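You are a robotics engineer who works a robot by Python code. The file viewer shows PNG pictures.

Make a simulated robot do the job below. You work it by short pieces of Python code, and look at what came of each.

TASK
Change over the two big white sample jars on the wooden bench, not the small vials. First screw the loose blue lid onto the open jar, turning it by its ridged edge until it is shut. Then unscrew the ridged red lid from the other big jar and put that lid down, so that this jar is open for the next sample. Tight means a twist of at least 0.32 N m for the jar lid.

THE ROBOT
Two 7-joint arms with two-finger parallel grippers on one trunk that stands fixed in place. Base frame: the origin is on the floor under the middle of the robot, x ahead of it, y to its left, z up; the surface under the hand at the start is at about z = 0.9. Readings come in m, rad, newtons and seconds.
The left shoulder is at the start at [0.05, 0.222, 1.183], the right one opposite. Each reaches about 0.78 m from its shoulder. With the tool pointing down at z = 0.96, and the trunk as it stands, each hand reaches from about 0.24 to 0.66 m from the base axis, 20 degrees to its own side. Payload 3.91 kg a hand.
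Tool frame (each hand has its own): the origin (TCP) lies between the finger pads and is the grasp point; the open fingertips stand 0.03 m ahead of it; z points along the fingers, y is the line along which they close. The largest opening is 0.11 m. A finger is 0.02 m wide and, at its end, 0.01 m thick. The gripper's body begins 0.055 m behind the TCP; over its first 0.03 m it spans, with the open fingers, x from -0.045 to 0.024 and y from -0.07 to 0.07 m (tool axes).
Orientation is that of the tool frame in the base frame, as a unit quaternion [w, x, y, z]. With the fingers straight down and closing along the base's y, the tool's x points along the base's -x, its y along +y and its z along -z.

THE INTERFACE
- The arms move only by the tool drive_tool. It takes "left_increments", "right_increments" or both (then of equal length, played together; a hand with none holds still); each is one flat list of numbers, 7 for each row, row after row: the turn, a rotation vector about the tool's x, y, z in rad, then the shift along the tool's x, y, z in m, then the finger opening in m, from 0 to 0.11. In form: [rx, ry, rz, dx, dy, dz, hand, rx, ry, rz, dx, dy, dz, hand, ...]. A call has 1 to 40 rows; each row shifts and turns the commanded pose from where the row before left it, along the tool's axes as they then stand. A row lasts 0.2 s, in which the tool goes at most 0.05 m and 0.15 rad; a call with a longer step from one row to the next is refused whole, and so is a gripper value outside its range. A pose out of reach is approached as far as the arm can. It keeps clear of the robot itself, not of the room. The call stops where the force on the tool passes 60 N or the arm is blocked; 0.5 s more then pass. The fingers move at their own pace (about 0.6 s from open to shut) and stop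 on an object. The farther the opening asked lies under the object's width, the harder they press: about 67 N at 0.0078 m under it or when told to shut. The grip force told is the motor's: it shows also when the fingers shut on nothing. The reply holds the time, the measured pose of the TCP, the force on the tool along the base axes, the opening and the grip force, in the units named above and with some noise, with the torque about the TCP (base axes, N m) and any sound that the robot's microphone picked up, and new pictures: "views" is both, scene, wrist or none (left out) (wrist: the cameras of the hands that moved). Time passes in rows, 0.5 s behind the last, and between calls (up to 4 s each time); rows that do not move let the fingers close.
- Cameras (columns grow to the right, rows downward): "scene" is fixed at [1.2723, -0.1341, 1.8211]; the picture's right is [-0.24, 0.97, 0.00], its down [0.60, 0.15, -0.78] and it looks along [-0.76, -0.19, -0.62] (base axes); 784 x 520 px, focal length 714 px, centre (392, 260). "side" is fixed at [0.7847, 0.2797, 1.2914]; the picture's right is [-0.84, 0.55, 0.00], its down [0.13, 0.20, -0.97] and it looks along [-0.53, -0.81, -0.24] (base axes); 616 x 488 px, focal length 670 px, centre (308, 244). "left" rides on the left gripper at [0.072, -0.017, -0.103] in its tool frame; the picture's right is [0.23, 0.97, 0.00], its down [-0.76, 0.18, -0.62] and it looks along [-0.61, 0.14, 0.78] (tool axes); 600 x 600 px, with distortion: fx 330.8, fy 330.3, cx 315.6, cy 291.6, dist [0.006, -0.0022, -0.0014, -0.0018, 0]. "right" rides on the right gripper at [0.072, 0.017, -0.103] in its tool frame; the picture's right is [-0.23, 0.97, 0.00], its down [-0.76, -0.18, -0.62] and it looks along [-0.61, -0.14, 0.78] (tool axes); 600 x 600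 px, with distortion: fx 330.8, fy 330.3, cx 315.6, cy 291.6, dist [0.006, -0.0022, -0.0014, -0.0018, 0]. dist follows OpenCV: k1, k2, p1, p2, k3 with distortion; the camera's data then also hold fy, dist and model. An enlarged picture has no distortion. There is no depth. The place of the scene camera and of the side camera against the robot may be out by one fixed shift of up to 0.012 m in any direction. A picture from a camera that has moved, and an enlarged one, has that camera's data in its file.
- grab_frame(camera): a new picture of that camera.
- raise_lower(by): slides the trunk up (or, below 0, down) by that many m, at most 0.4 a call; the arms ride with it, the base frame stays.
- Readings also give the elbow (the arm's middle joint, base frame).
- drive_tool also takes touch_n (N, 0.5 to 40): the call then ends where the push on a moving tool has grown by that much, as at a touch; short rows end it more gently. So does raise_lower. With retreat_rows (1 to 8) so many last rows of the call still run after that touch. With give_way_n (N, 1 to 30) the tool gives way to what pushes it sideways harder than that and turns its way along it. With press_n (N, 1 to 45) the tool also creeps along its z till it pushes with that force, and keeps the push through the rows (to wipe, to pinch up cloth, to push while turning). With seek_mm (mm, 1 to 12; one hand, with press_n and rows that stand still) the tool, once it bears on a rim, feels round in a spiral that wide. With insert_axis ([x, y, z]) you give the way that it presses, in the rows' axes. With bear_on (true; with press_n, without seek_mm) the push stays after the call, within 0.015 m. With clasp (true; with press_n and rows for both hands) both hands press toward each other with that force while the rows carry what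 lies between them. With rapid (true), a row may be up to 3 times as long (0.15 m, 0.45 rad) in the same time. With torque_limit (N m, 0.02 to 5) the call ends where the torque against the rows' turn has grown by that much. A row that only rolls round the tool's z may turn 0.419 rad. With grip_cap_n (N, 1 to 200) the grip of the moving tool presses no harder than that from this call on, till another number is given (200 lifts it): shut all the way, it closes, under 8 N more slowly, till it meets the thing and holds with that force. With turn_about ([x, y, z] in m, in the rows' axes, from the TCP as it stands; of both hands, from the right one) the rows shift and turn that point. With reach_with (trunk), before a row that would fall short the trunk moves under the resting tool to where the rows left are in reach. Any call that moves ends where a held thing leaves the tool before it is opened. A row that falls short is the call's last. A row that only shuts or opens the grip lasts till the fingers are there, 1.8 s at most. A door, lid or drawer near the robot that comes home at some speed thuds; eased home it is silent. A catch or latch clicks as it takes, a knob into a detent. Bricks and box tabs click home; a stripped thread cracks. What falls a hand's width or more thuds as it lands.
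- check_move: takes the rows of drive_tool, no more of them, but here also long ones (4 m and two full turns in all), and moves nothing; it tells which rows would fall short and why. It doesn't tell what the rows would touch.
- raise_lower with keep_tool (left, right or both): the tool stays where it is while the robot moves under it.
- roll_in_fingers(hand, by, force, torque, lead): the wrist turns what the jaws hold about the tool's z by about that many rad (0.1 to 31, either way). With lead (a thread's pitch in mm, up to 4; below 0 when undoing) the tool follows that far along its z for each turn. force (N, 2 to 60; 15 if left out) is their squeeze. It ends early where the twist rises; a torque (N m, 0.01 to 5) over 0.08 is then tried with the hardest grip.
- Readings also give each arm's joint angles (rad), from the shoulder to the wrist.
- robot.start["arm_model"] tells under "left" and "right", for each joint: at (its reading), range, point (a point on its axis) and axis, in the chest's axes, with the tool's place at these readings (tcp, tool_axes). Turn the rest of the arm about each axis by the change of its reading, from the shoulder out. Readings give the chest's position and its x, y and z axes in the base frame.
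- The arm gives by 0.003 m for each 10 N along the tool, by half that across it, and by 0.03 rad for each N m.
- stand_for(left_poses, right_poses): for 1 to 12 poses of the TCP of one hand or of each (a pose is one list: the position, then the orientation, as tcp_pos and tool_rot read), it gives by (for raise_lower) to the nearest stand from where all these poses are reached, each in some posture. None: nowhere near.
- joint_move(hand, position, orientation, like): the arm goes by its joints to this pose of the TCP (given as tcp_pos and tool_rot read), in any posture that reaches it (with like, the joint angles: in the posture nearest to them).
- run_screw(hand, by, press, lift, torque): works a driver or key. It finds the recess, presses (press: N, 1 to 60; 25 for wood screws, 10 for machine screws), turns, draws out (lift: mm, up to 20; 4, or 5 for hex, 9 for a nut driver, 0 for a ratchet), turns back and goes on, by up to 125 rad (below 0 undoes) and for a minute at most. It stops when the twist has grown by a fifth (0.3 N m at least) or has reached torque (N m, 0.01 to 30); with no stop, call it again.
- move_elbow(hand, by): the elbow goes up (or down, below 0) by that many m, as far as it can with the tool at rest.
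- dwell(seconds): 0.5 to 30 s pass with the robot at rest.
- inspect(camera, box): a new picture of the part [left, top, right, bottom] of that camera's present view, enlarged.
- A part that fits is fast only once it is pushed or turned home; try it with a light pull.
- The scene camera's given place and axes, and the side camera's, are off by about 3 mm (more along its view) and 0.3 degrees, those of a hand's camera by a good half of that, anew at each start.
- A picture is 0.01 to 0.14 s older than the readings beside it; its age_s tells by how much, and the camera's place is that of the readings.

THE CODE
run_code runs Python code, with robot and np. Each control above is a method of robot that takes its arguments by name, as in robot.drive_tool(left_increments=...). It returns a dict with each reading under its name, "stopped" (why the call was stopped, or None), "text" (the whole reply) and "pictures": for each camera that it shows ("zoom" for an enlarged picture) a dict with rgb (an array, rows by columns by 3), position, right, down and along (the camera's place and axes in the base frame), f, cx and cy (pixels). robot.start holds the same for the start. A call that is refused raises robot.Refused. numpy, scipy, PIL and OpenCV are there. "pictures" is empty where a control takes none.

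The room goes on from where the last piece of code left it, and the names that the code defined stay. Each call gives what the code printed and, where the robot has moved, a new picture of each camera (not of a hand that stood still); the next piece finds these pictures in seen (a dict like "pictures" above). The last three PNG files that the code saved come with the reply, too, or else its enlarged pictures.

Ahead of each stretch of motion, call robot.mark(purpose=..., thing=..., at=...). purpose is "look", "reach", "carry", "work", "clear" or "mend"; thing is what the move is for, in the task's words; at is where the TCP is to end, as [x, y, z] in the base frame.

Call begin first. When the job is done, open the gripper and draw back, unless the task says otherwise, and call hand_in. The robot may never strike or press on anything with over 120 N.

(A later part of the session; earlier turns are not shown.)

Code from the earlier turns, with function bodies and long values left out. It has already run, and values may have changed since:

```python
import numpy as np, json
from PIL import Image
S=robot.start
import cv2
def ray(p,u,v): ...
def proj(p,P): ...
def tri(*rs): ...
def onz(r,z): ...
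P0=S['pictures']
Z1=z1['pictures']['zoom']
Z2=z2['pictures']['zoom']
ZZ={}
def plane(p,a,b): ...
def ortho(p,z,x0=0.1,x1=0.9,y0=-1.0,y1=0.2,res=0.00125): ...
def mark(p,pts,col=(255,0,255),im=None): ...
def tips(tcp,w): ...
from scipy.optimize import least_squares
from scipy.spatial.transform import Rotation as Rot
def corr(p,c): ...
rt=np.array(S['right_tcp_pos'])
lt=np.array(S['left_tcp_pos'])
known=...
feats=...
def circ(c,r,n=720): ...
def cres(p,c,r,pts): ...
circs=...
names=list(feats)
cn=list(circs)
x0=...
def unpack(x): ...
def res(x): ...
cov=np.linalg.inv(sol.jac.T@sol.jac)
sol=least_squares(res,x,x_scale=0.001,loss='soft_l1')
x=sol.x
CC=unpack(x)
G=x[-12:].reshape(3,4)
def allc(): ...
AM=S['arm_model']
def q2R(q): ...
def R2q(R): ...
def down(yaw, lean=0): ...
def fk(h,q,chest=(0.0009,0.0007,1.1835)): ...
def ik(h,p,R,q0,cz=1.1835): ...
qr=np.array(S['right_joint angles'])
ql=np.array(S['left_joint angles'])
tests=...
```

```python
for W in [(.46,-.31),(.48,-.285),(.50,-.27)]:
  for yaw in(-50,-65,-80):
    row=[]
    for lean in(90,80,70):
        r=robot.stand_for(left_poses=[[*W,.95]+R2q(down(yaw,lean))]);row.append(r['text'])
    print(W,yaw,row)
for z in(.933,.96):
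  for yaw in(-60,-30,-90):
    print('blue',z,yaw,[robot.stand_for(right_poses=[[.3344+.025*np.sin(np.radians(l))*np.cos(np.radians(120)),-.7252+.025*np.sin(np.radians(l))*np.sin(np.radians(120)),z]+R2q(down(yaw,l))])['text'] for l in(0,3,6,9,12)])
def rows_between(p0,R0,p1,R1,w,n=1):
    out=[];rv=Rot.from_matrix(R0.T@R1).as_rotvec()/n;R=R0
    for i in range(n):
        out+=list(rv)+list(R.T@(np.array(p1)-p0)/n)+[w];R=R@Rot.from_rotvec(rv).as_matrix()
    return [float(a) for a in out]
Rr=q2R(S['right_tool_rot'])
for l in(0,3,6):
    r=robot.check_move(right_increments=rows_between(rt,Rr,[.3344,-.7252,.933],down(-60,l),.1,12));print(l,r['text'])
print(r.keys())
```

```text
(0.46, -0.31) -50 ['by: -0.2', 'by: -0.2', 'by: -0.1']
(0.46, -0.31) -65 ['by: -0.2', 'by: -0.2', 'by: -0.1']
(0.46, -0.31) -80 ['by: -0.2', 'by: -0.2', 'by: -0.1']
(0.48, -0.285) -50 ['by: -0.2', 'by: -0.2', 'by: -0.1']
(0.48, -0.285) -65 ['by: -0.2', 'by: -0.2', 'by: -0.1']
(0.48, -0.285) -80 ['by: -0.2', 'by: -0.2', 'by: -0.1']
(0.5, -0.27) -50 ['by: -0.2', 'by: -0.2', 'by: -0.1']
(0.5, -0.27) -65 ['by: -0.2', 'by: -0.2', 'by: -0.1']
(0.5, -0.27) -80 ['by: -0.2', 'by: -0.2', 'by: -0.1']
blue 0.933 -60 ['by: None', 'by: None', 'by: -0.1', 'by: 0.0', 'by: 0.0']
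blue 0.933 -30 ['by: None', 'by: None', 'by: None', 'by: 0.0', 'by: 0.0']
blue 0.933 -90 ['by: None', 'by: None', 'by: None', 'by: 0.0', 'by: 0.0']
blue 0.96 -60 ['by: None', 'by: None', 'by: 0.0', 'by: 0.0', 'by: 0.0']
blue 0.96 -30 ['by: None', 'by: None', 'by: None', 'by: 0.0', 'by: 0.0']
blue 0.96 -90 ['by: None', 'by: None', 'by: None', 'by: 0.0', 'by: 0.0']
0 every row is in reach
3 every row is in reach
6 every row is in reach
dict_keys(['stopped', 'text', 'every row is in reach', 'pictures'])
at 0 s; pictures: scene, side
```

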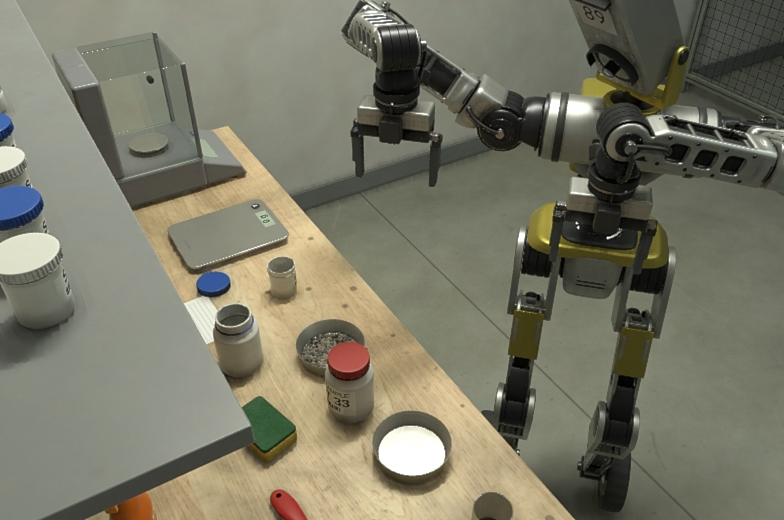

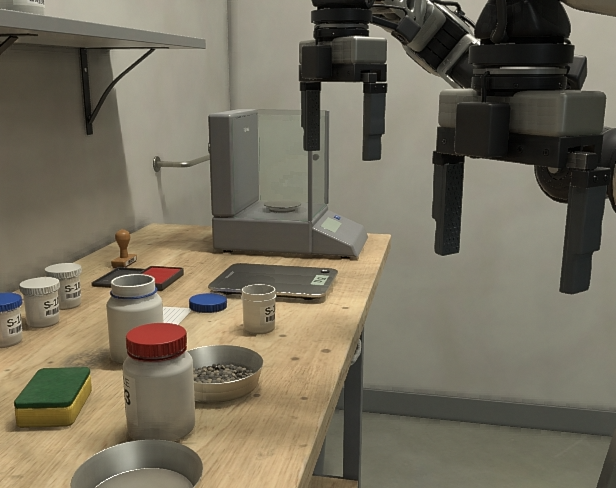

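```python
Rl=q2R(S['left_tool_rot'])
u=np.array([np.cos(np.radians(-60.5)),np.sin(np.radians(-60.5)),0])
for d in(0.003,0.006,0.01,0.015):
  for yaw in (-60,-90):
    r=robot.check_move(right_increments=rows_between(rt,Rr,np.array([.3344,-.7252,.933])+d*u,down(yaw,0),.1,12));print('blue',d,yaw,r['text'])
for l in (0,5,10):
    r=robot.check_move(right_increments=rows_between(rt,Rr,[.506,-.593,1.0],down(-39,l),.1,12));print('open',l,r['text'])
for W in [(.46,-.31),(.485,-.28)]:
  for yaw in(-50,-70):
    for lean in(90,80,70):
        r=robot.check_move(left_increments=rows_between(lt,Rl,[*W,.95],down(yaw,lean),.11,14));print(W,yaw,lean,r['text'])
```

```text
blue 0.003 -60 every row is in reach
blue 0.003 -90 every row is in reach
blue 0.006 -60 every row is in reach
blue 0.006 -90 every row is in reach
blue 0.01 -60 right hand would fall short: row 12 (row 12: joint 7 at its end (1 is at the shoulder); short by 0.009 m and 0.017 rad; the last pose is in reach with the trunk moved by -0.05 m; with reach_with the robot looks for a place from which the rows are in reach)
blue 0.01 -90 right hand would fall short: row 12 (row 12: the arm is stretched; short by 0.004 m and 0.017 rad; the last pose is in reach with the trunk moved by -0.05 m; with reach_with the robot looks for a place from which the rows are in reach)
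blue 0.015 -60 right hand would fall short: row 12 (row 12: joint 7 at its end (1 is at the shoulder); short by 0.017 m and 0.035 rad; no clear posture reaches the last pose from here; it does with the tool turned by [-0.14, -0.506, 0.0] rad about the base axes; with reach_with the robot looks for a place from which the rows are in reach)
blue 0.015 -90 right hand would fall short: row 12 (row 12: the arm is stretched; short by 0.011 m and 0.035 rad; no clear posture reaches the last pose from here; it does with the tool turned by [-0.367, -0.367, 0.0] rad about the base axes; with reach_with the robot looks for a place from which the rows are in reach)
open 0 right hand would fall short: row 12 (row 12: joint 1, 7 at its end (1 is at the shoulder); short by 0.02 m and 0.035 rad; another posture of the arm reaches the last pose; with reach_with the robot looks for a place from which the rows are in reach)
open 5 every row is in reach
open 10 every row is in reach
(0.46, -0.31) -50 90 every row is in reach
(0.46, -0.31) -50 80 every row is in reach
(0.46, -0.31) -50 70 every row is in reach
(0.46, -0.31) -70 90 every row is in reach
(0.46, -0.31) -70 80 every row is in reach
(0.46, -0.31) -70 70 every row is in reach
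(0.485, -0.28) -50 90 every row is in reach
(0.485, -0.28) -50 80 every row is in reach
(0.485, -0.28) -50 70 every row is in reach
(0.485, -0.28) -70 90 every row is in reach
(0.485, -0.28) -70 80 every row is in reach
(0.485, -0.28) -70 70 every row is in reach
at 0 s; pictures: scene, side
```

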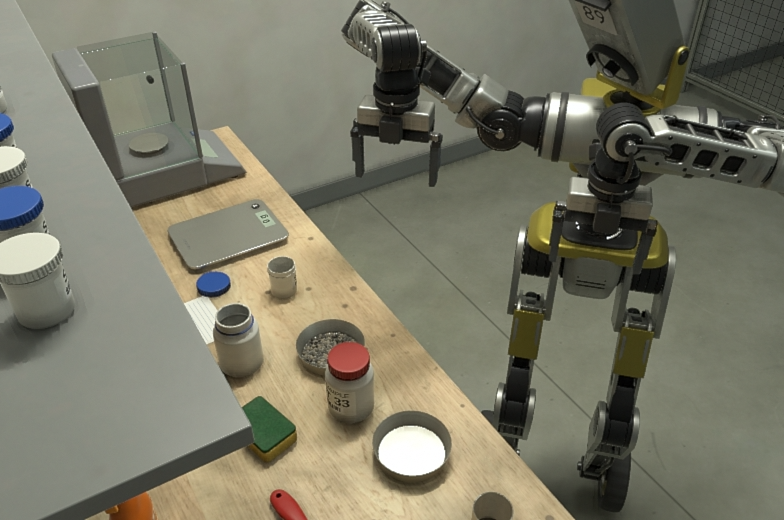

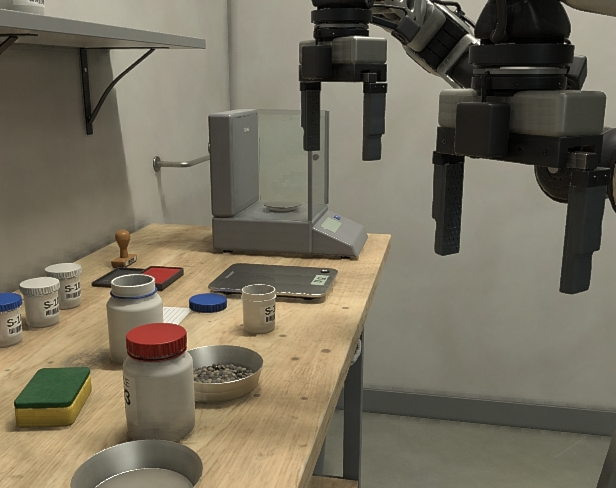

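```python
from scipy.interpolate import CubicSpline, PchipInterpolator
from scipy.spatial.transform import Slerp
last=S
def pose(h):return np.array(last[h+'_tcp_pos']),q2R(last[h+'_tool_rot'])
def path(h,wps,R1=None,w=None,v=0.035,om=0.11,n=None,rspan=(0,1),wspan=(0,1),start=None):
    """smooth path through the waypoints; turn and opening change on the way"""
    p0,R0=pose(h) if start is None else start
    R1=R0 if R1 is None else R1
    P=np.array([p0]+[np.array(a,float) for a in wps]);d=np.r_[0,np.cumsum(np.maximum(np.linalg.norm(np.diff(P,axis=0),axis=1),1e-6))]
    sp=PchipInterpolator(d/d[-1],P) if len(P)>2 else (lambda s:P[0]+np.outer(s,P[1]-P[0]))
    ang=np.linalg.norm(Rot.from_matrix(R0.T@R1).as_rotvec())
    if n is None:n=int(max(2,np.ceil(d[-1]/v*1.3),np.ceil(ang/(rspan[1]-rspan[0])/om*1.3)))
    t=np.linspace(0,1,n+1);s=0.5*t+0.5*(3*t*t-2*t**3)
    ps=sp(s);sr=np.clip((s-rspan[0])/(rspan[1]-rspan[0]),0,1);Rs=Slerp([0,1],Rot.from_matrix([R0,R1]))(sr).as_matrix()
    if np.isscalar(w):ws=np.full(n+1,w)
    else:ws=w[0]+(w[1]-w[0])*np.clip((s-wspan[0])/(wspan[1]-wspan[0]),0,1)
    rows=[]
    for i in range(n):rows+=list(Rot.from_matrix(Rs[i].T@Rs[i+1]).as_rotvec())+list(Rs[i].T@(ps[i+1]-ps[i]))+[ws[i+1]]
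    return [float(a) for a in rows]
def still(w,n=1):return [0.,0,0,0,0,0,float(w)]*n
def show(r,hs=('left','right')):
    print('t',r['clock'],'stopped',r['stopped'],'chest',r['chest position'])
    for h in hs:
        R=q2R(r[h+'_tool_rot']);print(h,r[h+'_tcp_pos'],'z',np.round(R[:,2],3),'yaw',round(np.degrees(np.arctan2(-R[0,1],R[1,1])),1),'F',r[h+'_contact_force'],'T',r[h+'_ft_torque'],'w',r[h+'_width'],'g',r[h+'_grip_force'],'q',r[h+'_joint angles'],'el',r[h+'_elbow'])
def drive(**k):
    global last
    r=robot.drive_tool(**k);last=r;show(r,[h for h in('left','right') if h+'_increments' in k]);return r
JA=np.array([.506,-.5934]);Rj=down(-39,10);gA=np.r_[JA,0.978];preA=gA-0.085*Rj[:,2]
robot.mark(purpose='reach',thing='open jar',at=gA.tolist())
last=robot.raise_lower(by=-0.08);show(last)
rows=path('right',[[0.43,-0.51,1.115],preA],Rj,0.11)
c=robot.check_move(right_increments=rows);print(len(rows)//7,c['text'])
if 'every row' in c['text']:
    r=drive(right_increments=rows,views='wrist');print(preA);print(r['text'])
```

```text
t 1.6 stopped None chest [-0.0004, -0.0007, 1.1036]
left [0.4012, -0.0398, 1.0979] z [ 0.  0. -1.] yaw -0.1 F [-0.2, -0.3, -0.8] T [0.0, 0.0, 0.02] w 0.1101 g 0.1 q [1.962, 0.089, -1.447, 1.388, 1.932, -1.787, 1.361] el [0.3238, 0.2286, 1.219]
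right [0.3194, -0.3638, 1.1494] z [ 0.  0. -1.] yaw 0.1 F [-0.7, -0.2, 0.5] T [-0.01, -0.02, -0.04] w 0.1098 g 0.1 q [0.023, 2.1, 0.429, 1.848, -0.922, 1.801, -2.677] el [0.063, -0.4752, 1.2573]
12 every row is in reach
t 4.6 stopped None chest [-0.0002, -0.0007, 1.1036]
right [0.4945, -0.5856, 1.0586] z [ 0.137 -0.108 -0.985] yaw -39.2 F [0.0, 0.3, 0.6] T [0.02, 0.03, 0.03] w 0.1098 g 0.1 q [-0.819, 2.274, 0.447, 0.75, -0.956, 1.433, -2.829] el [0.2054, -0.4449, 1.2265]
[ 0.49452925 -0.58411117  1.06170866]
clock: 4.6
left_tcp_pos: [0.4018, -0.0409, 1.0977]
left_tool_rot: [0.0, 0.001, 1.0, 0.0]
left_contact_force: [0.7, 1.2, -0.3]
left_ft_torque: [0.02, 0.03, -0.01]
left_width: 0.1101
left_grip_force: 0.1
left_joint angles: [1.96, 0.091, -1.447, 1.388, 1.932, -1.787, 1.361]
left_elbow: [0.3238, 0.2286, 1.219]
right_tcp_pos: [0.4945, -0.5856, 1.0586]
right_tool_rot: [0.083, 0.334, 0.938, -0.028]
right_contact_force: [0.0, 0.3, 0.6]
right_ft_torque: [0.02, 0.03, 0.03]
right_width: 0.1098
right_grip_force: 0.1
right_joint angles: [-0.819, 2.274, 0.447, 0.75, -0.956, 1.433, -2.829]
right_elbow: [0.2054, -0.4449, 1.2265]
right joints allow a turn about the tool's z of: [6.109, -0.175]
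trunk travel left (down, up): [-0.345, 0.137]
chest position: [-0.0002, -0.0007, 1.1036]
chest axes: [[1.0, 0.0, -0.0001], [0.0, 1.0, 0.0], [0.0001, 0.0, 1.0]]
at 5 s; pictures: scene, right, left, side
```

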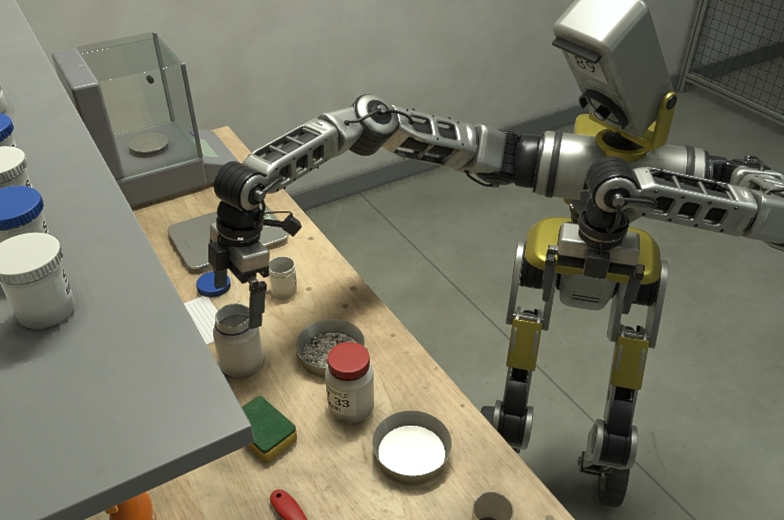

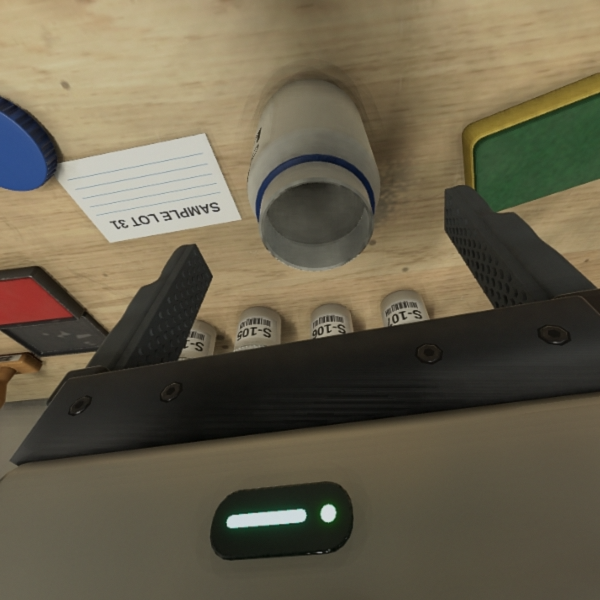

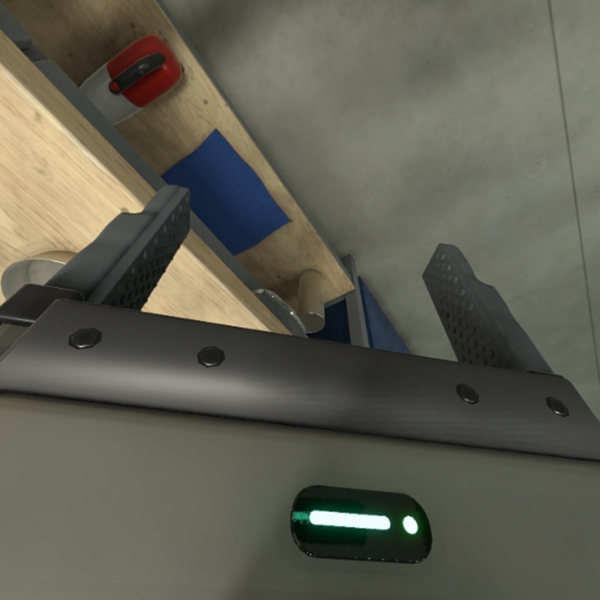

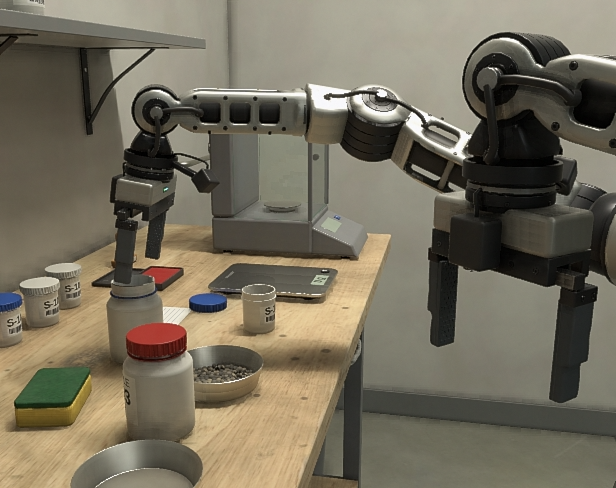

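```python
from scipy.ndimage import map_coordinates, gaussian_filter
zA=robot.inspect(camera='right',box=[205,65,425,285])['pictures']['zoom']
print({a:np.round(b,4) for a,b in zA.items() if a!='rgb'})
g=G[0]
Image.fromarray(mark(zA,np.vstack([circ(g[:3],.0293,60),circ([*g[:2],.9965],.032,60),circ([*g[:2],.978],.038,60),circ([*g[:2],.905],.038,60)]))).save('a.png')
PA=seen['right']
Image.fromarray(mark(PA,np.vstack([circ(G[1,:3],.0323,40),circ(g[:3],.0293,60)]))).save('b.png')
# TCP by the joint model, to judge the readings' noise
print(fk('right',last['right_joint angles'],last['chest position'])[0],last['right_tcp_pos'])
```

```text
{'position': array([ 0.4382, -0.5147,  1.1486]), 'right': array([0.7892, 0.6129, 0.039 ]), 'down': array([ 0.3853, -0.5436,  0.7456]), 'along': array([ 0.4783, -0.5734, -0.6651]), 'f': np.float64(902.6), 'cx': np.float64(301.0), 'cy': np.float64(617.1), 'age_s': np.float64(0.034)}
[ 0.49460041 -0.58534354  1.05954498] [0.4945, -0.5856, 1.0586]
at 5 s; pictures: a.png, b.png
```

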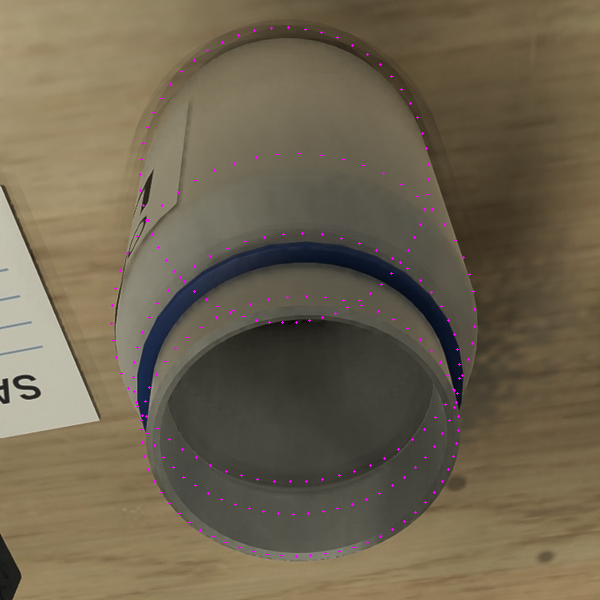

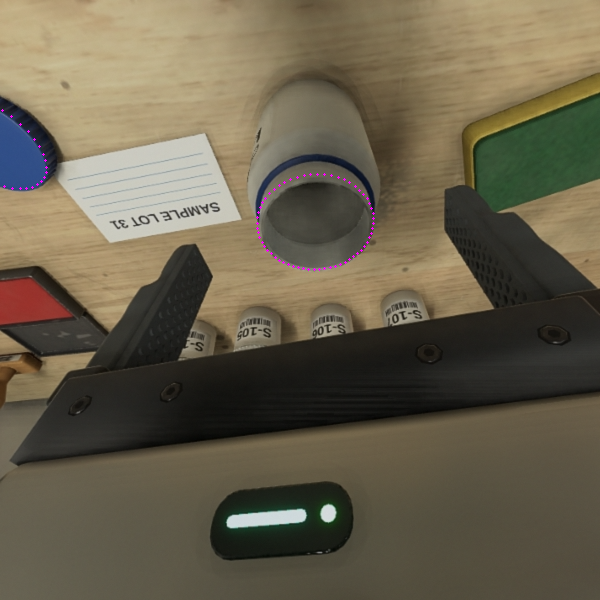

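```python
gA=np.array([.5065,-.5938,.977])
rows=path('right',[gA],Rj,(0.11,0.095),v=0.025,wspan=(0.3,1))+still(0.0)
r=drive(right_increments=rows,grip_cap_n=20,views='wrist')
```

```text
t 7.6 stopped None chest [-0.0003, -0.0007, 1.1036]
right [0.5071, -0.5915, 0.9799] z [ 0.131 -0.108 -0.986] yaw -38.9 F [0.3, -0.6, -0.4] T [0.01, 0.02, -0.02] w 0.0749 g 20.4 q [-0.998, 2.248, 0.464, 0.75, -0.916, 1.272, -2.843] el [0.2228, -0.4481, 1.1929]
at 8 s; pictures: scene, right, side
```

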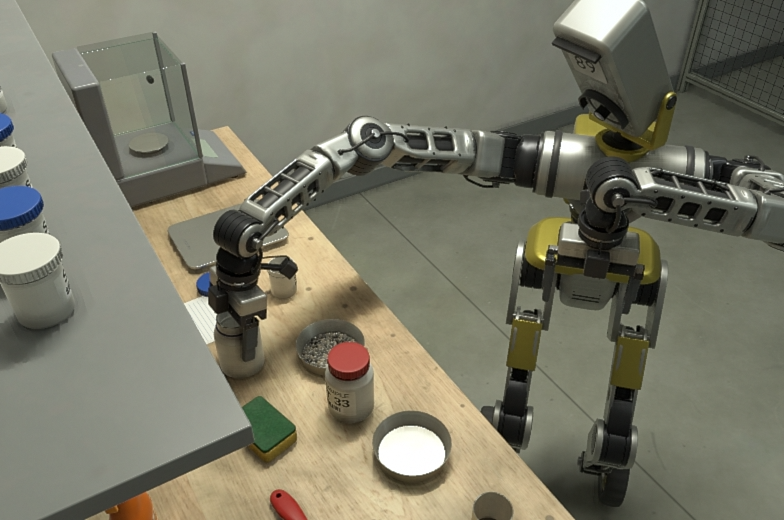

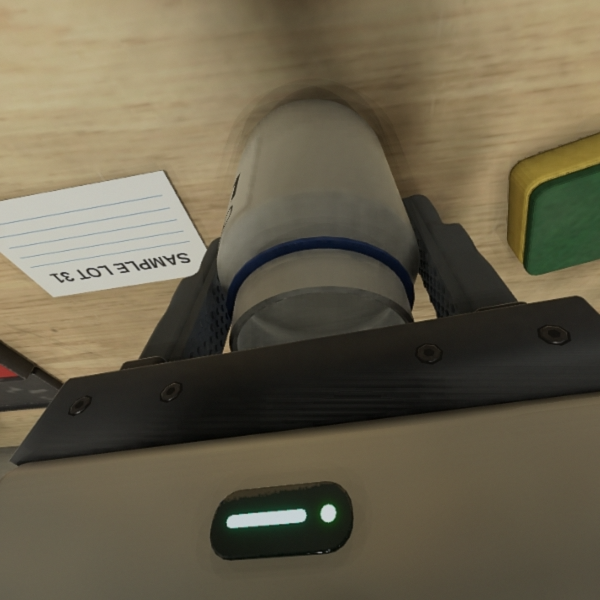

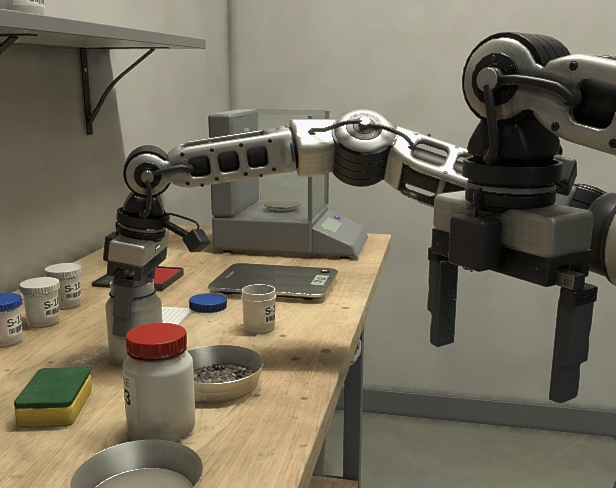

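```python
CMD={'right':(np.array([.5066,-.5921,.980]),Rj),'left':(np.array([.4015,-.0403,1.0977]),down(0))}
def integ(st,rows):
    p,R=st;p=p.copy()
    for a in np.array(rows).reshape(-1,7):p=p+R@a[3:6];R=R@Rot.from_rotvec(a[:3]).as_matrix()
    return p,R
def go(check=True,**k):
    if check:
        c=robot.check_move(**{a:b for a,b in k.items() if a.endswith('_increments')})
        if 'every row' not in c['text']:print(c['text']);raise RuntimeError('short')
    r=drive(**k)
    for h in('left','right'):
        if h+'_increments' in k:
            CMD[h]=integ(CMD[h],k[h+'_increments']) if r['stopped'] is None and 'press_n' not in k else pose(h)
            p,R=pose(h);print('  cmd',h,np.round(CMD[h][0],4),'err mm',np.round((p-CMD[h][0])*1e3,1),'rot err',np.round(Rot.from_matrix(R@CMD[h][1].T).as_rotvec(),4))
    return r
def P(h,*a,**k):return path(h,*a,start=k.pop('start',CMD[h]),**k)
W=np.array([.467,-.308]);RL=down(-50,90);dL=RL[:,2];gL=np.r_[W,.955];preL=gL-0.11*dL
rr=P('right',[[.502,-.587,1.025],[.465,-.52,1.048],[.432,-.41,1.048],[.455,-.325,1.03],[*W,1.0],[*W,.9795]],Rj,0.0,n=22)
ll=P('left',[[.40,-.14,1.01],preL],RL,0.11,n=22)
robot.mark(purpose='carry',thing='open jar',at=[*W,.98])
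r=go(right_increments=rr,left_increments=ll,views='wrist')
```

```text
t 12.6 stopped None chest [0.0012, -0.0001, 1.0987]
left [0.3947, -0.2237, 0.9544] z [ 0.645 -0.765 -0.006] yaw -49.9 F [-0.5, 0.2, -0.1] T [0.01, 0.04, -0.01] w 0.1101 g 0.0 q [1.513, -0.098, -2.009, 1.775, -0.374, -1.094, 2.032] el [0.3437, 0.1753, 1.0721]
right [0.4665, -0.3098, 0.98] z [ 0.133 -0.108 -0.985] yaw -38.8 F [-0.7, -0.6, 3.9] T [-0.05, 0.03, 0.0] w 0.0749 g 19.9 q [-0.675, 2.379, 0.543, 1.766, -1.18, 1.15, -1.827] el [0.1997, -0.4207, 1.2609]
  cmd left [ 0.3963 -0.2237  0.955 ] err mm [-1.6  0.  -0.6] rot err [0.005  0.0039 0.0023]
  cmd right [ 0.467  -0.308   0.9795] err mm [-0.5 -1.8  0.5] rot err [0.0007 0.0024 0.0035]
at 13 s; pictures: scene, right, left, side
```

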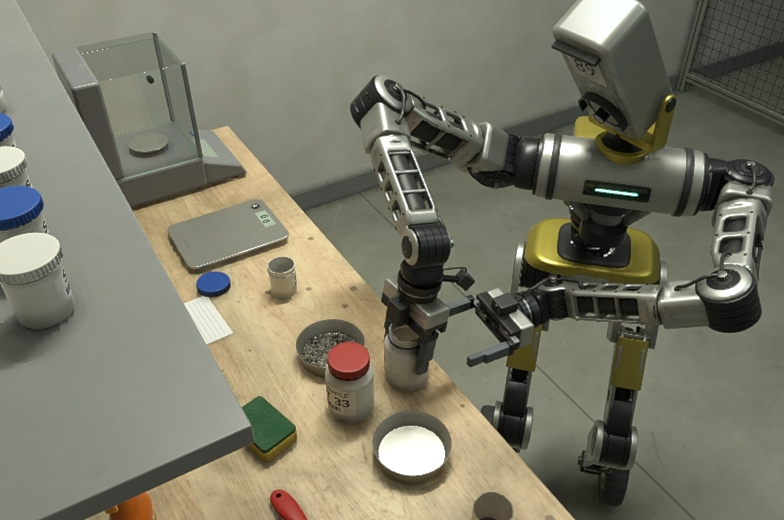

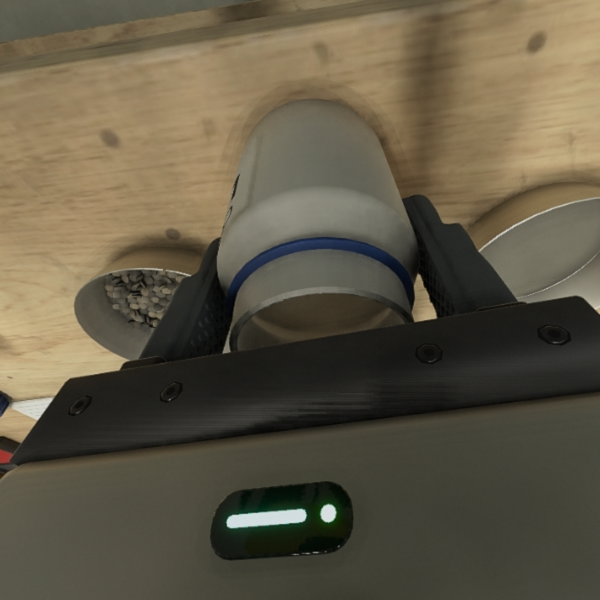

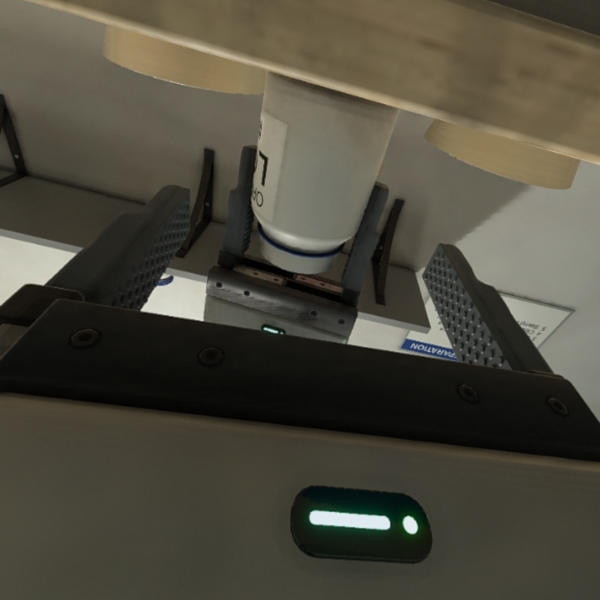

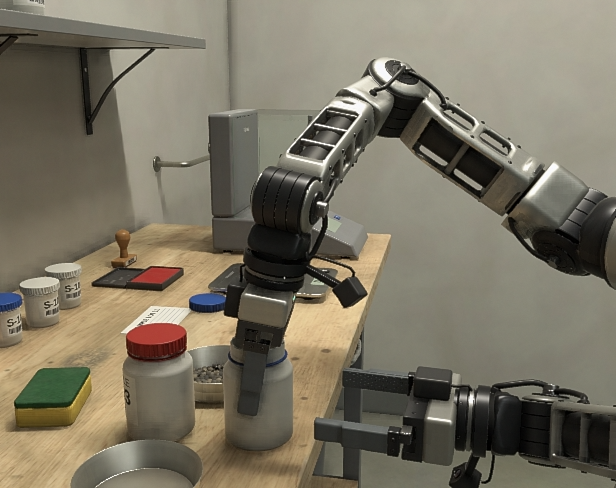

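```python
PB=dict(seen)
for uv in[(0,72),(240,34),(440,4)]:
    e=onz(ray(PB['right'],*uv),0.9);print('edge',e,e[0]-e[1])
for uv in[(105,24),(430,113),(595,158)]:
    e=onz(ray(PB['left'],*uv),0.9);print('edge L',e,e[0]-e[1])
print(PB['left']['position'])
zs=corr(robot.inspect(camera='side',box=[200,310,490,488])['pictures']['zoom'],CC['side'])
zl=robot.inspect(camera='left',box=[210,55,440,285])['pictures']['zoom']
def jar(c):return np.vstack([circ([*c,1.012],.0293,60),circ([*c,.996],.032,60),circ([*c,.976],.0378,60),circ([*c,.906],.0378,60)])
c=[.4665,-.3098]
ed=[[.696+y,y,.9] for y in np.arange(-.4,-.15,.005)]
Image.fromarray(mark(zs,np.vstack([jar(c),ed]))).save('a.png');Image.fromarray(mark(zl,np.vstack([jar(c),ed]))).save('b.png')
```

```text
edge [ 0.33544212 -0.3525615   0.9       ] 0.6880036137857407
edge [ 0.40880809 -0.27873     0.9       ] 0.6875380824421512
edge [ 0.46580211 -0.22247053  0.9       ] 0.6882726495076175
edge L [ 0.36198561 -0.33211666  0.9       ] 0.6941022774063788
edge L [ 0.4695598  -0.24767484  0.9       ] 0.7172346443836125
edge L [ 0.53859329 -0.19070432  0.9       ] 0.7292976144778872
[ 0.3157 -0.1559  0.8828]
at 13 s; pictures: a.png, b.png
```

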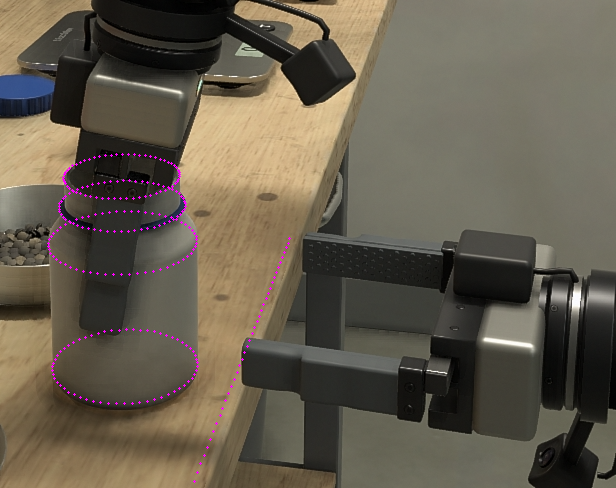

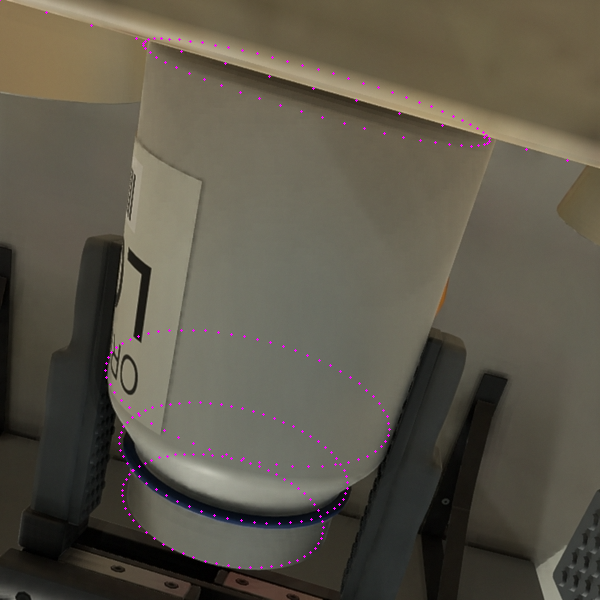

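```python
JW=np.array([.4668,-.3092]);gL=np.r_[JW,.945]-0.004*dL+[0.001,0,0]
up=CMD['right'][0]-0.085*Rj[:,2]
rr=still(0.098)+P('right',[up],Rj,0.098,n=4)+still(0.098,4)
ll=still(0.11,3)+P('left',[gL],RL,0.11,n=5)+still(0.0)
robot.mark(purpose='reach',thing='open jar (left hand holds it)',at=gL.tolist())
r=go(right_increments=rr,left_increments=ll,grip_cap_n=40,views='wrist')
```

```text
t 16.8 stopped None chest [-0.0011, 0.001, 1.0975]
left [0.4649, -0.3066, 0.9442] z [ 0.646 -0.763  0.003] yaw -49.8 F [-0.9, 0.0, 2.8] T [0.08, 0.04, -0.01] w 0.0733 g 35.6 q [1.391, -0.326, -1.93, 1.197, -0.436, -0.763, 2.08] el [0.321, 0.1081, 1.0424]
right [0.4568, -0.299, 1.0618] z [ 0.131 -0.107 -0.986] yaw -38.8 F [-0.2, 0.7, 0.9] T [0.01, 0.0, 0.02] w 0.0978 g 0.0 q [-0.564, 2.368, 0.668, 1.712, -1.096, 1.384, -1.862] el [0.1825, -0.4205, 1.277]
  cmd left [ 0.4652 -0.3061  0.945 ] err mm [-0.3 -0.5 -0.8] rot err [-0.0044  0.0005  0.0042]
  cmd right [ 0.4555 -0.2987  1.0632] err mm [ 1.3 -0.3 -1.4] rot err [0.0014 0.0042 0.0034]
at 17 s; pictures: scene, right, left, side
```

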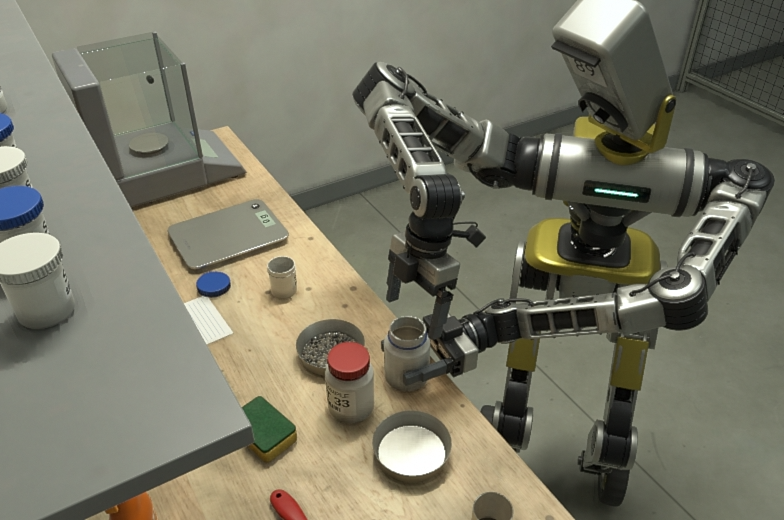

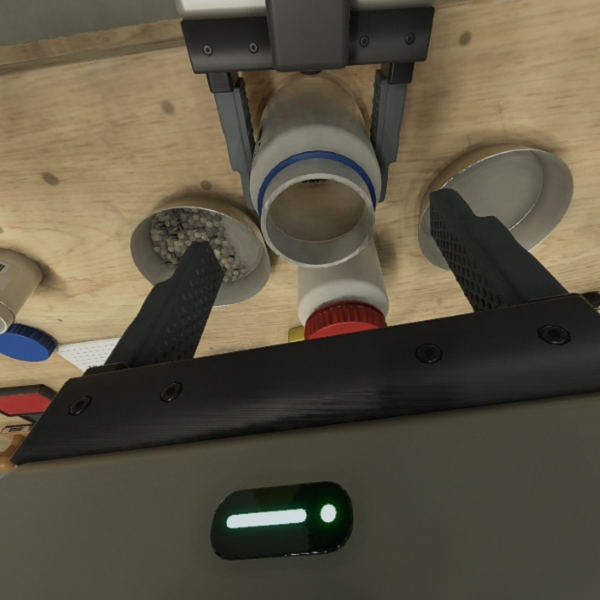

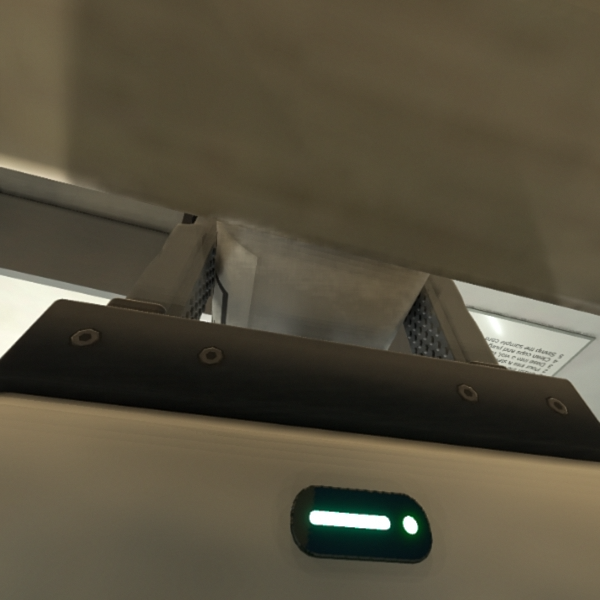

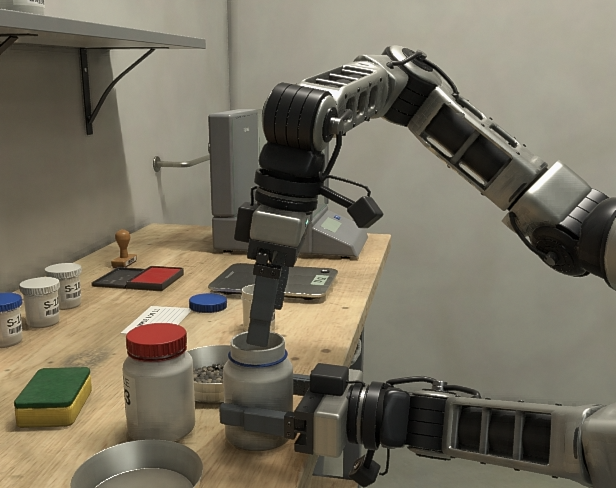

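```python
def edges(p,c,r,arc=None,search=8,n=72,sign=0,chan=None,thr=2.0):
    im=gaussian_filter(p['rgb'].astype(float),(1,1,0));uv=proj(p,circ(c,r,n));ctr=proj(p,c)[0];out=[]
    for i in range(n):
        t=uv[(i+1)%n]-uv[i-1];t/=np.linalg.norm(t);nn=np.array([t[1],-t[0]])
        if nn@(uv[i]-ctr)<0:nn=-nn
        if arc is not None and not arc(uv[i],nn):continue
        s=np.arange(-search,search+.01,.25);q=uv[i]+s[:,None]*nn
        prof=np.stack([np.mean([map_coordinates(im[...,k],[q[:,1]+o*t[1],q[:,0]+o*t[0]],order=1) for o in(-2,0,2)],0) for k in range(3)],1)
        gr=np.gradient(prof,.25,axis=0)
        gm=np.linalg.norm(gr,axis=1) if sign==0 else sign*(gr@(np.ones(3)/3**.5 if chan is None else np.array(chan)))
        j=np.argmax(gm)
        if 0<j<len(s)-1 and gm[j]>thr:out.append(q[j])
    return np.array(out)
def fitc(obs,c,r,fixz=None,fixr=None):
    def f(v):
        o=[cres(p,v[:3],v[3],pts)/p['f']*np.linalg.norm(v[:3]-p['position'])*1e3 for p,pts in obs]
        if fixz is not None:o.append([(v[2]-fixz)*1e5])
        if fixr is not None:o.append([(v[3]-fixr)*1e5])
        return np.concatenate(o)
    s=least_squares(f,np.r_[c,r],x_scale=.001,loss='cauchy',f_scale=.2);return s.x,np.median(np.abs(s.fun))
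def dots(im,pts,col=(0,255,0)):
    for u,v in pts:cv2.circle(im,(int(round(u)),int(round(v))),1,col,-1)
    return im
zr=robot.inspect(camera='right',box=[235,130,400,295])['pictures']['zoom']
zs=corr(robot.inspect(camera='side',box=[205,315,315,402])['pictures']['zoom'],CC['side'])
zc=corr(robot.inspect(camera='scene',box=[345,295,475,382])['pictures']['zoom'],CC['scene'])
c=np.r_[JW,1.012]
for n,p in(('a',zr),('b',zs),('c',zc)):Image.fromarray(mark(p,np.vstack([circ(c,.0293,60),circ([*JW,.996],.032,60)]))).save(n+'.png')
```

```text
at 17 s; pictures: a.png, b.png, c.png
```

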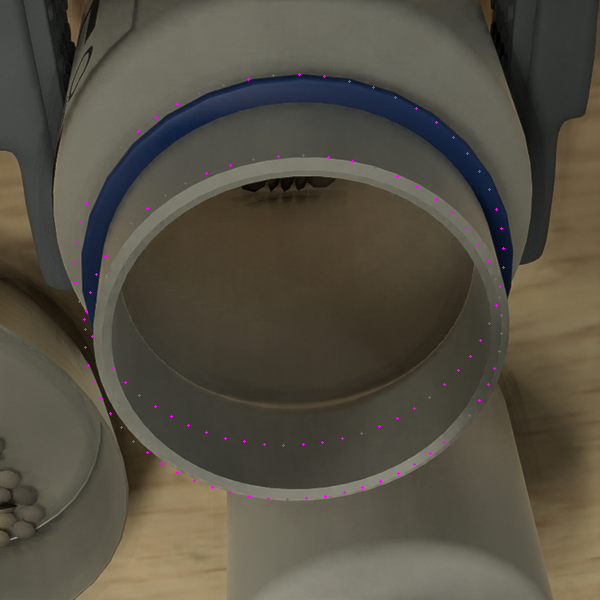

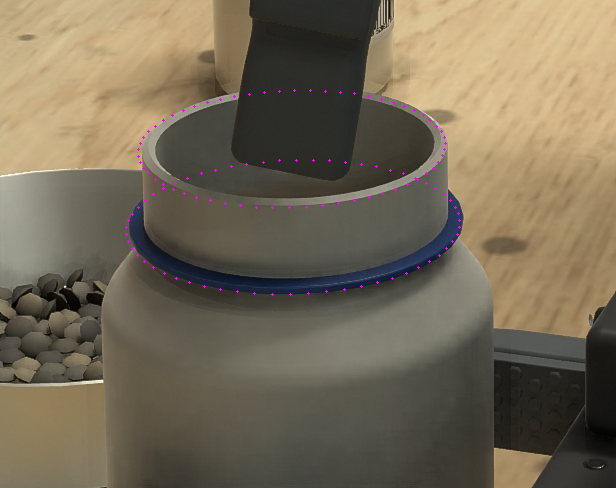

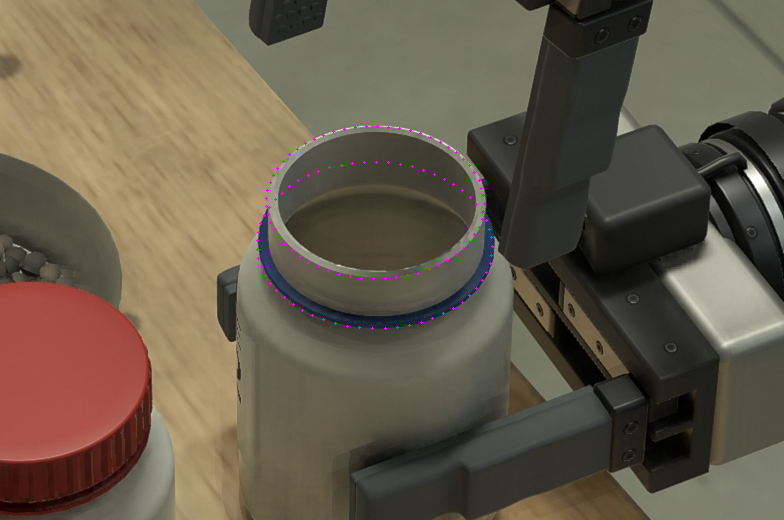

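```python
RIM=np.array([.4669,-.3089,1.012])
BL=np.array([.3344,-.7252]);RB=down(-72,0);preB=np.array([.330,-.716,.975])
rr=P('right',[[.415,-.47,1.065],[.35,-.655,1.035],preB],RB,(0.098,0.087),v=0.04)
robot.mark(purpose='reach',thing='blue lid',at=[*BL,.933])
r=go(right_increments=rr,views='wrist')
zr=robot.inspect(camera='right',box=[200,100,440,340])['pictures']['zoom']
Image.fromarray(mark(zr,np.vstack([circ([*BL,.9162],.0323,60),circ([*BL,.900],.0323,60)]))).save('a.png')
```

```text
t 20.6 stopped None chest [0.0018, 0.0001, 1.0992]
right [0.329, -0.7167, 0.9735] z [-0.001 -0.004 -1.   ] yaw -71.6 F [0.0, -0.6, 0.1] T [0.0, 0.0, 0.01] w 0.0865 g 0.0 q [-0.775, 1.904, 0.4, 0.609, -1.11, 1.541, -2.67] el [0.1393, -0.5043, 1.1654]
  cmd right [ 0.33  -0.716  0.975] err mm [-1.  -0.7 -1.5] rot err [-0.0044  0.0007  0.0068]
at 21 s; pictures: scene, right, left, side, a.png
```

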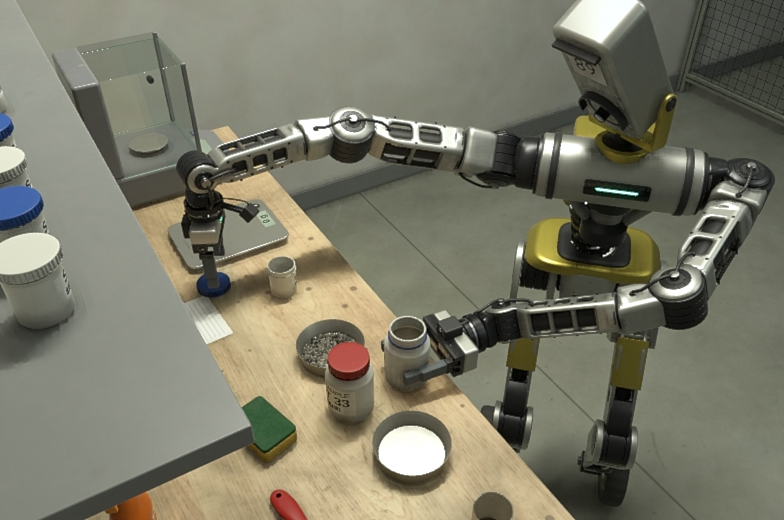

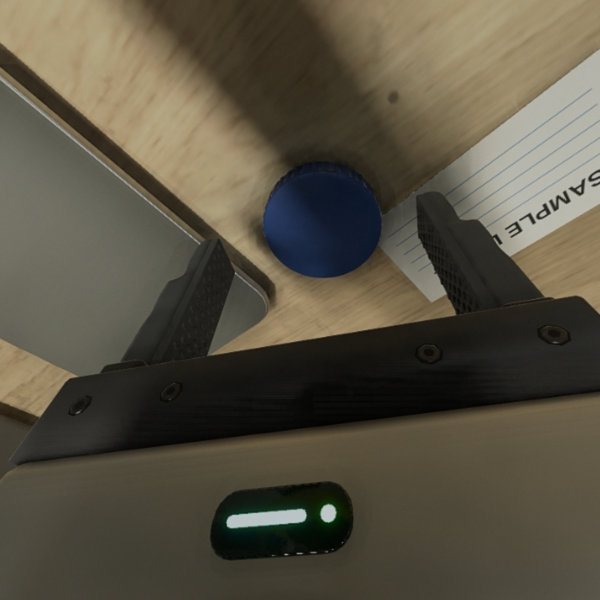

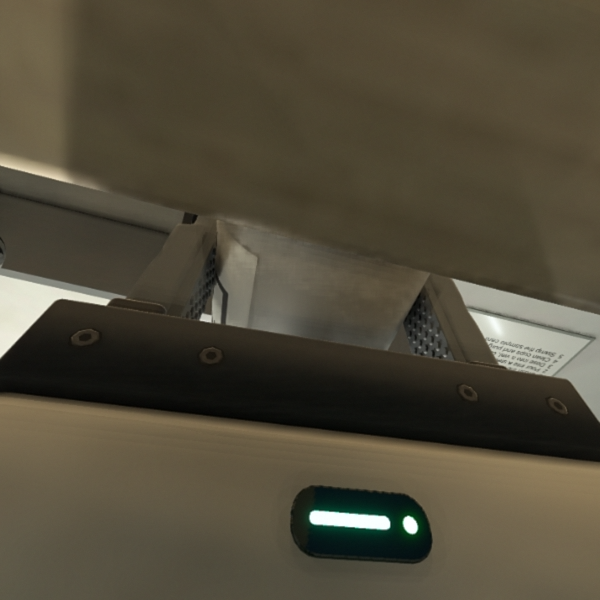

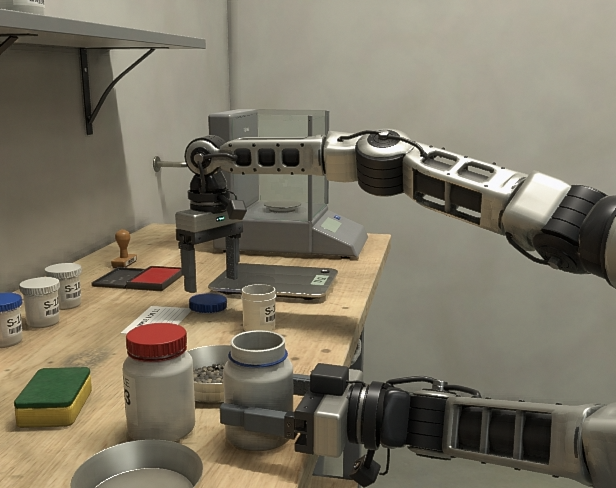

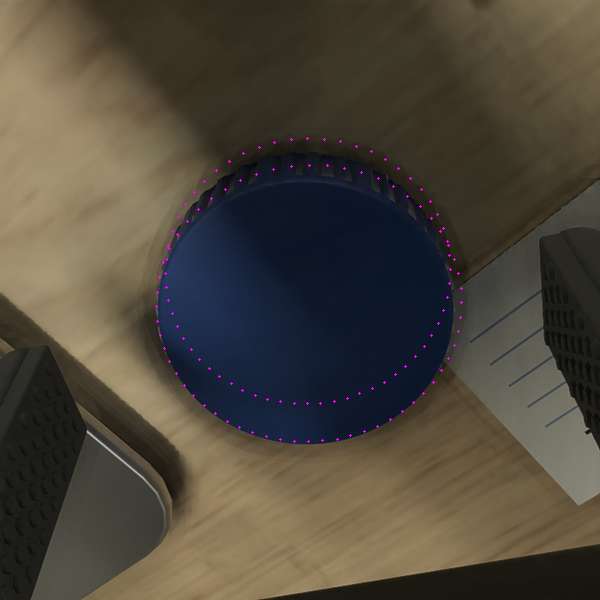

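```python
for i in range(3):
    g=robot.grab_frame(camera='right');p=g['pictures']['right'];print(p['position'],p['along'],[k for k in g])
print(fk('right',last['right_joint angles'],last['chest position'])[0])
blue=np.array([-.6,-.5,1.])
def silfit(p,c,r,z0,z1,search=14,sign=0,chan=None,arc=None):
    # outline of an upright cylinder: hull of its two end circles
    def hull(v):
        uv=np.vstack([proj(p,circ([v[0],v[1],z0],v[2],180)),proj(p,circ([v[0],v[1],z1],v[2],180))]).astype(np.float32)
        return cv2.convexHull(uv)
    m=(p['rgb'].astype(float)@chan)
    return m,hull
im=zr['rgb'].astype(float);m=((im[...,2]-im[...,0])>1).astype(np.uint8);m=cv2.morphologyEx(m,cv2.MORPH_CLOSE,np.ones((9,9)));m=cv2.morphologyEx(m,cv2.MORPH_OPEN,np.ones((7,7)))
def bigcontour(m,seed):
    cs=cv2.findContours(m,cv2.RETR_EXTERNAL,cv2.CHAIN_APPROX_NONE)[0];return [c for c in cs if cv2.pointPolygonTest(c,seed,False)>0][0][:,0].astype(float)
ct=bigcontour(m,(300,300))[::6]
def cylres(p,v,z0,z1,ct):
    uv=np.vstack([proj(p,circ([v[0],v[1],z0],v[2],180)),proj(p,circ([v[0],v[1],z1],v[2],180))]).astype(np.float32);h=cv2.convexHull(uv)
    return np.array([cv2.pointPolygonTest(h,(float(a),float(b)),True) for a,b in ct])
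s=least_squares(lambda v:cylres(zr,v,.9,.9155,ct),[*BL,.032],x_scale=.001,diff_step=1e-4,loss='soft_l1');print(s.x,np.median(abs(s.fun)))
Image.fromarray(dots(zr['rgb'].copy(),ct)).save('a.png')
zs=corr(robot.inspect(camera='side',box=[160,240,270,327])['pictures']['zoom'],CC['side'])
p,R=pose('right');T=[p+R@[dx,sg*(.0865/2),.03] for dx in(-.01,.01) for sg in(-1,1)]
Image.fromarray(mark(zs,np.vstack([T,circ([*s.x[:2],.9155],s.x[2],60),circ([*s.x[:2],.9],s.x[2],60)]))).save('b.png')
zc=corr(robot.inspect(camera='scene',box=[150,230,280,316])['pictures']['zoom'],CC['scene'])
Image.fromarray(mark(zc,np.vstack([T,circ([*s.x[:2],.9155],s.x[2],60),circ([*s.x[:2],.9],s.x[2],60)]))).save('c.png')
```

```text
[ 0.3225 -0.6421  1.0748] [ 0.0568 -0.6235 -0.7798] ['stopped', 'text', 'taken', 'pictures']
[ 0.3225 -0.6421  1.0748] [ 0.0568 -0.6235 -0.7798] ['stopped', 'text', 'taken', 'pictures']
[ 0.3225 -0.6421  1.0748] [ 0.0568 -0.6235 -0.7798] ['stopped', 'text', 'taken', 'pictures']
[ 0.33078448 -0.71674055  0.97234521]
[ 0.33409383 -0.72717787  0.03152436] 0.6645185945100345
at 21 s; pictures: a.png, b.png, c.png
```

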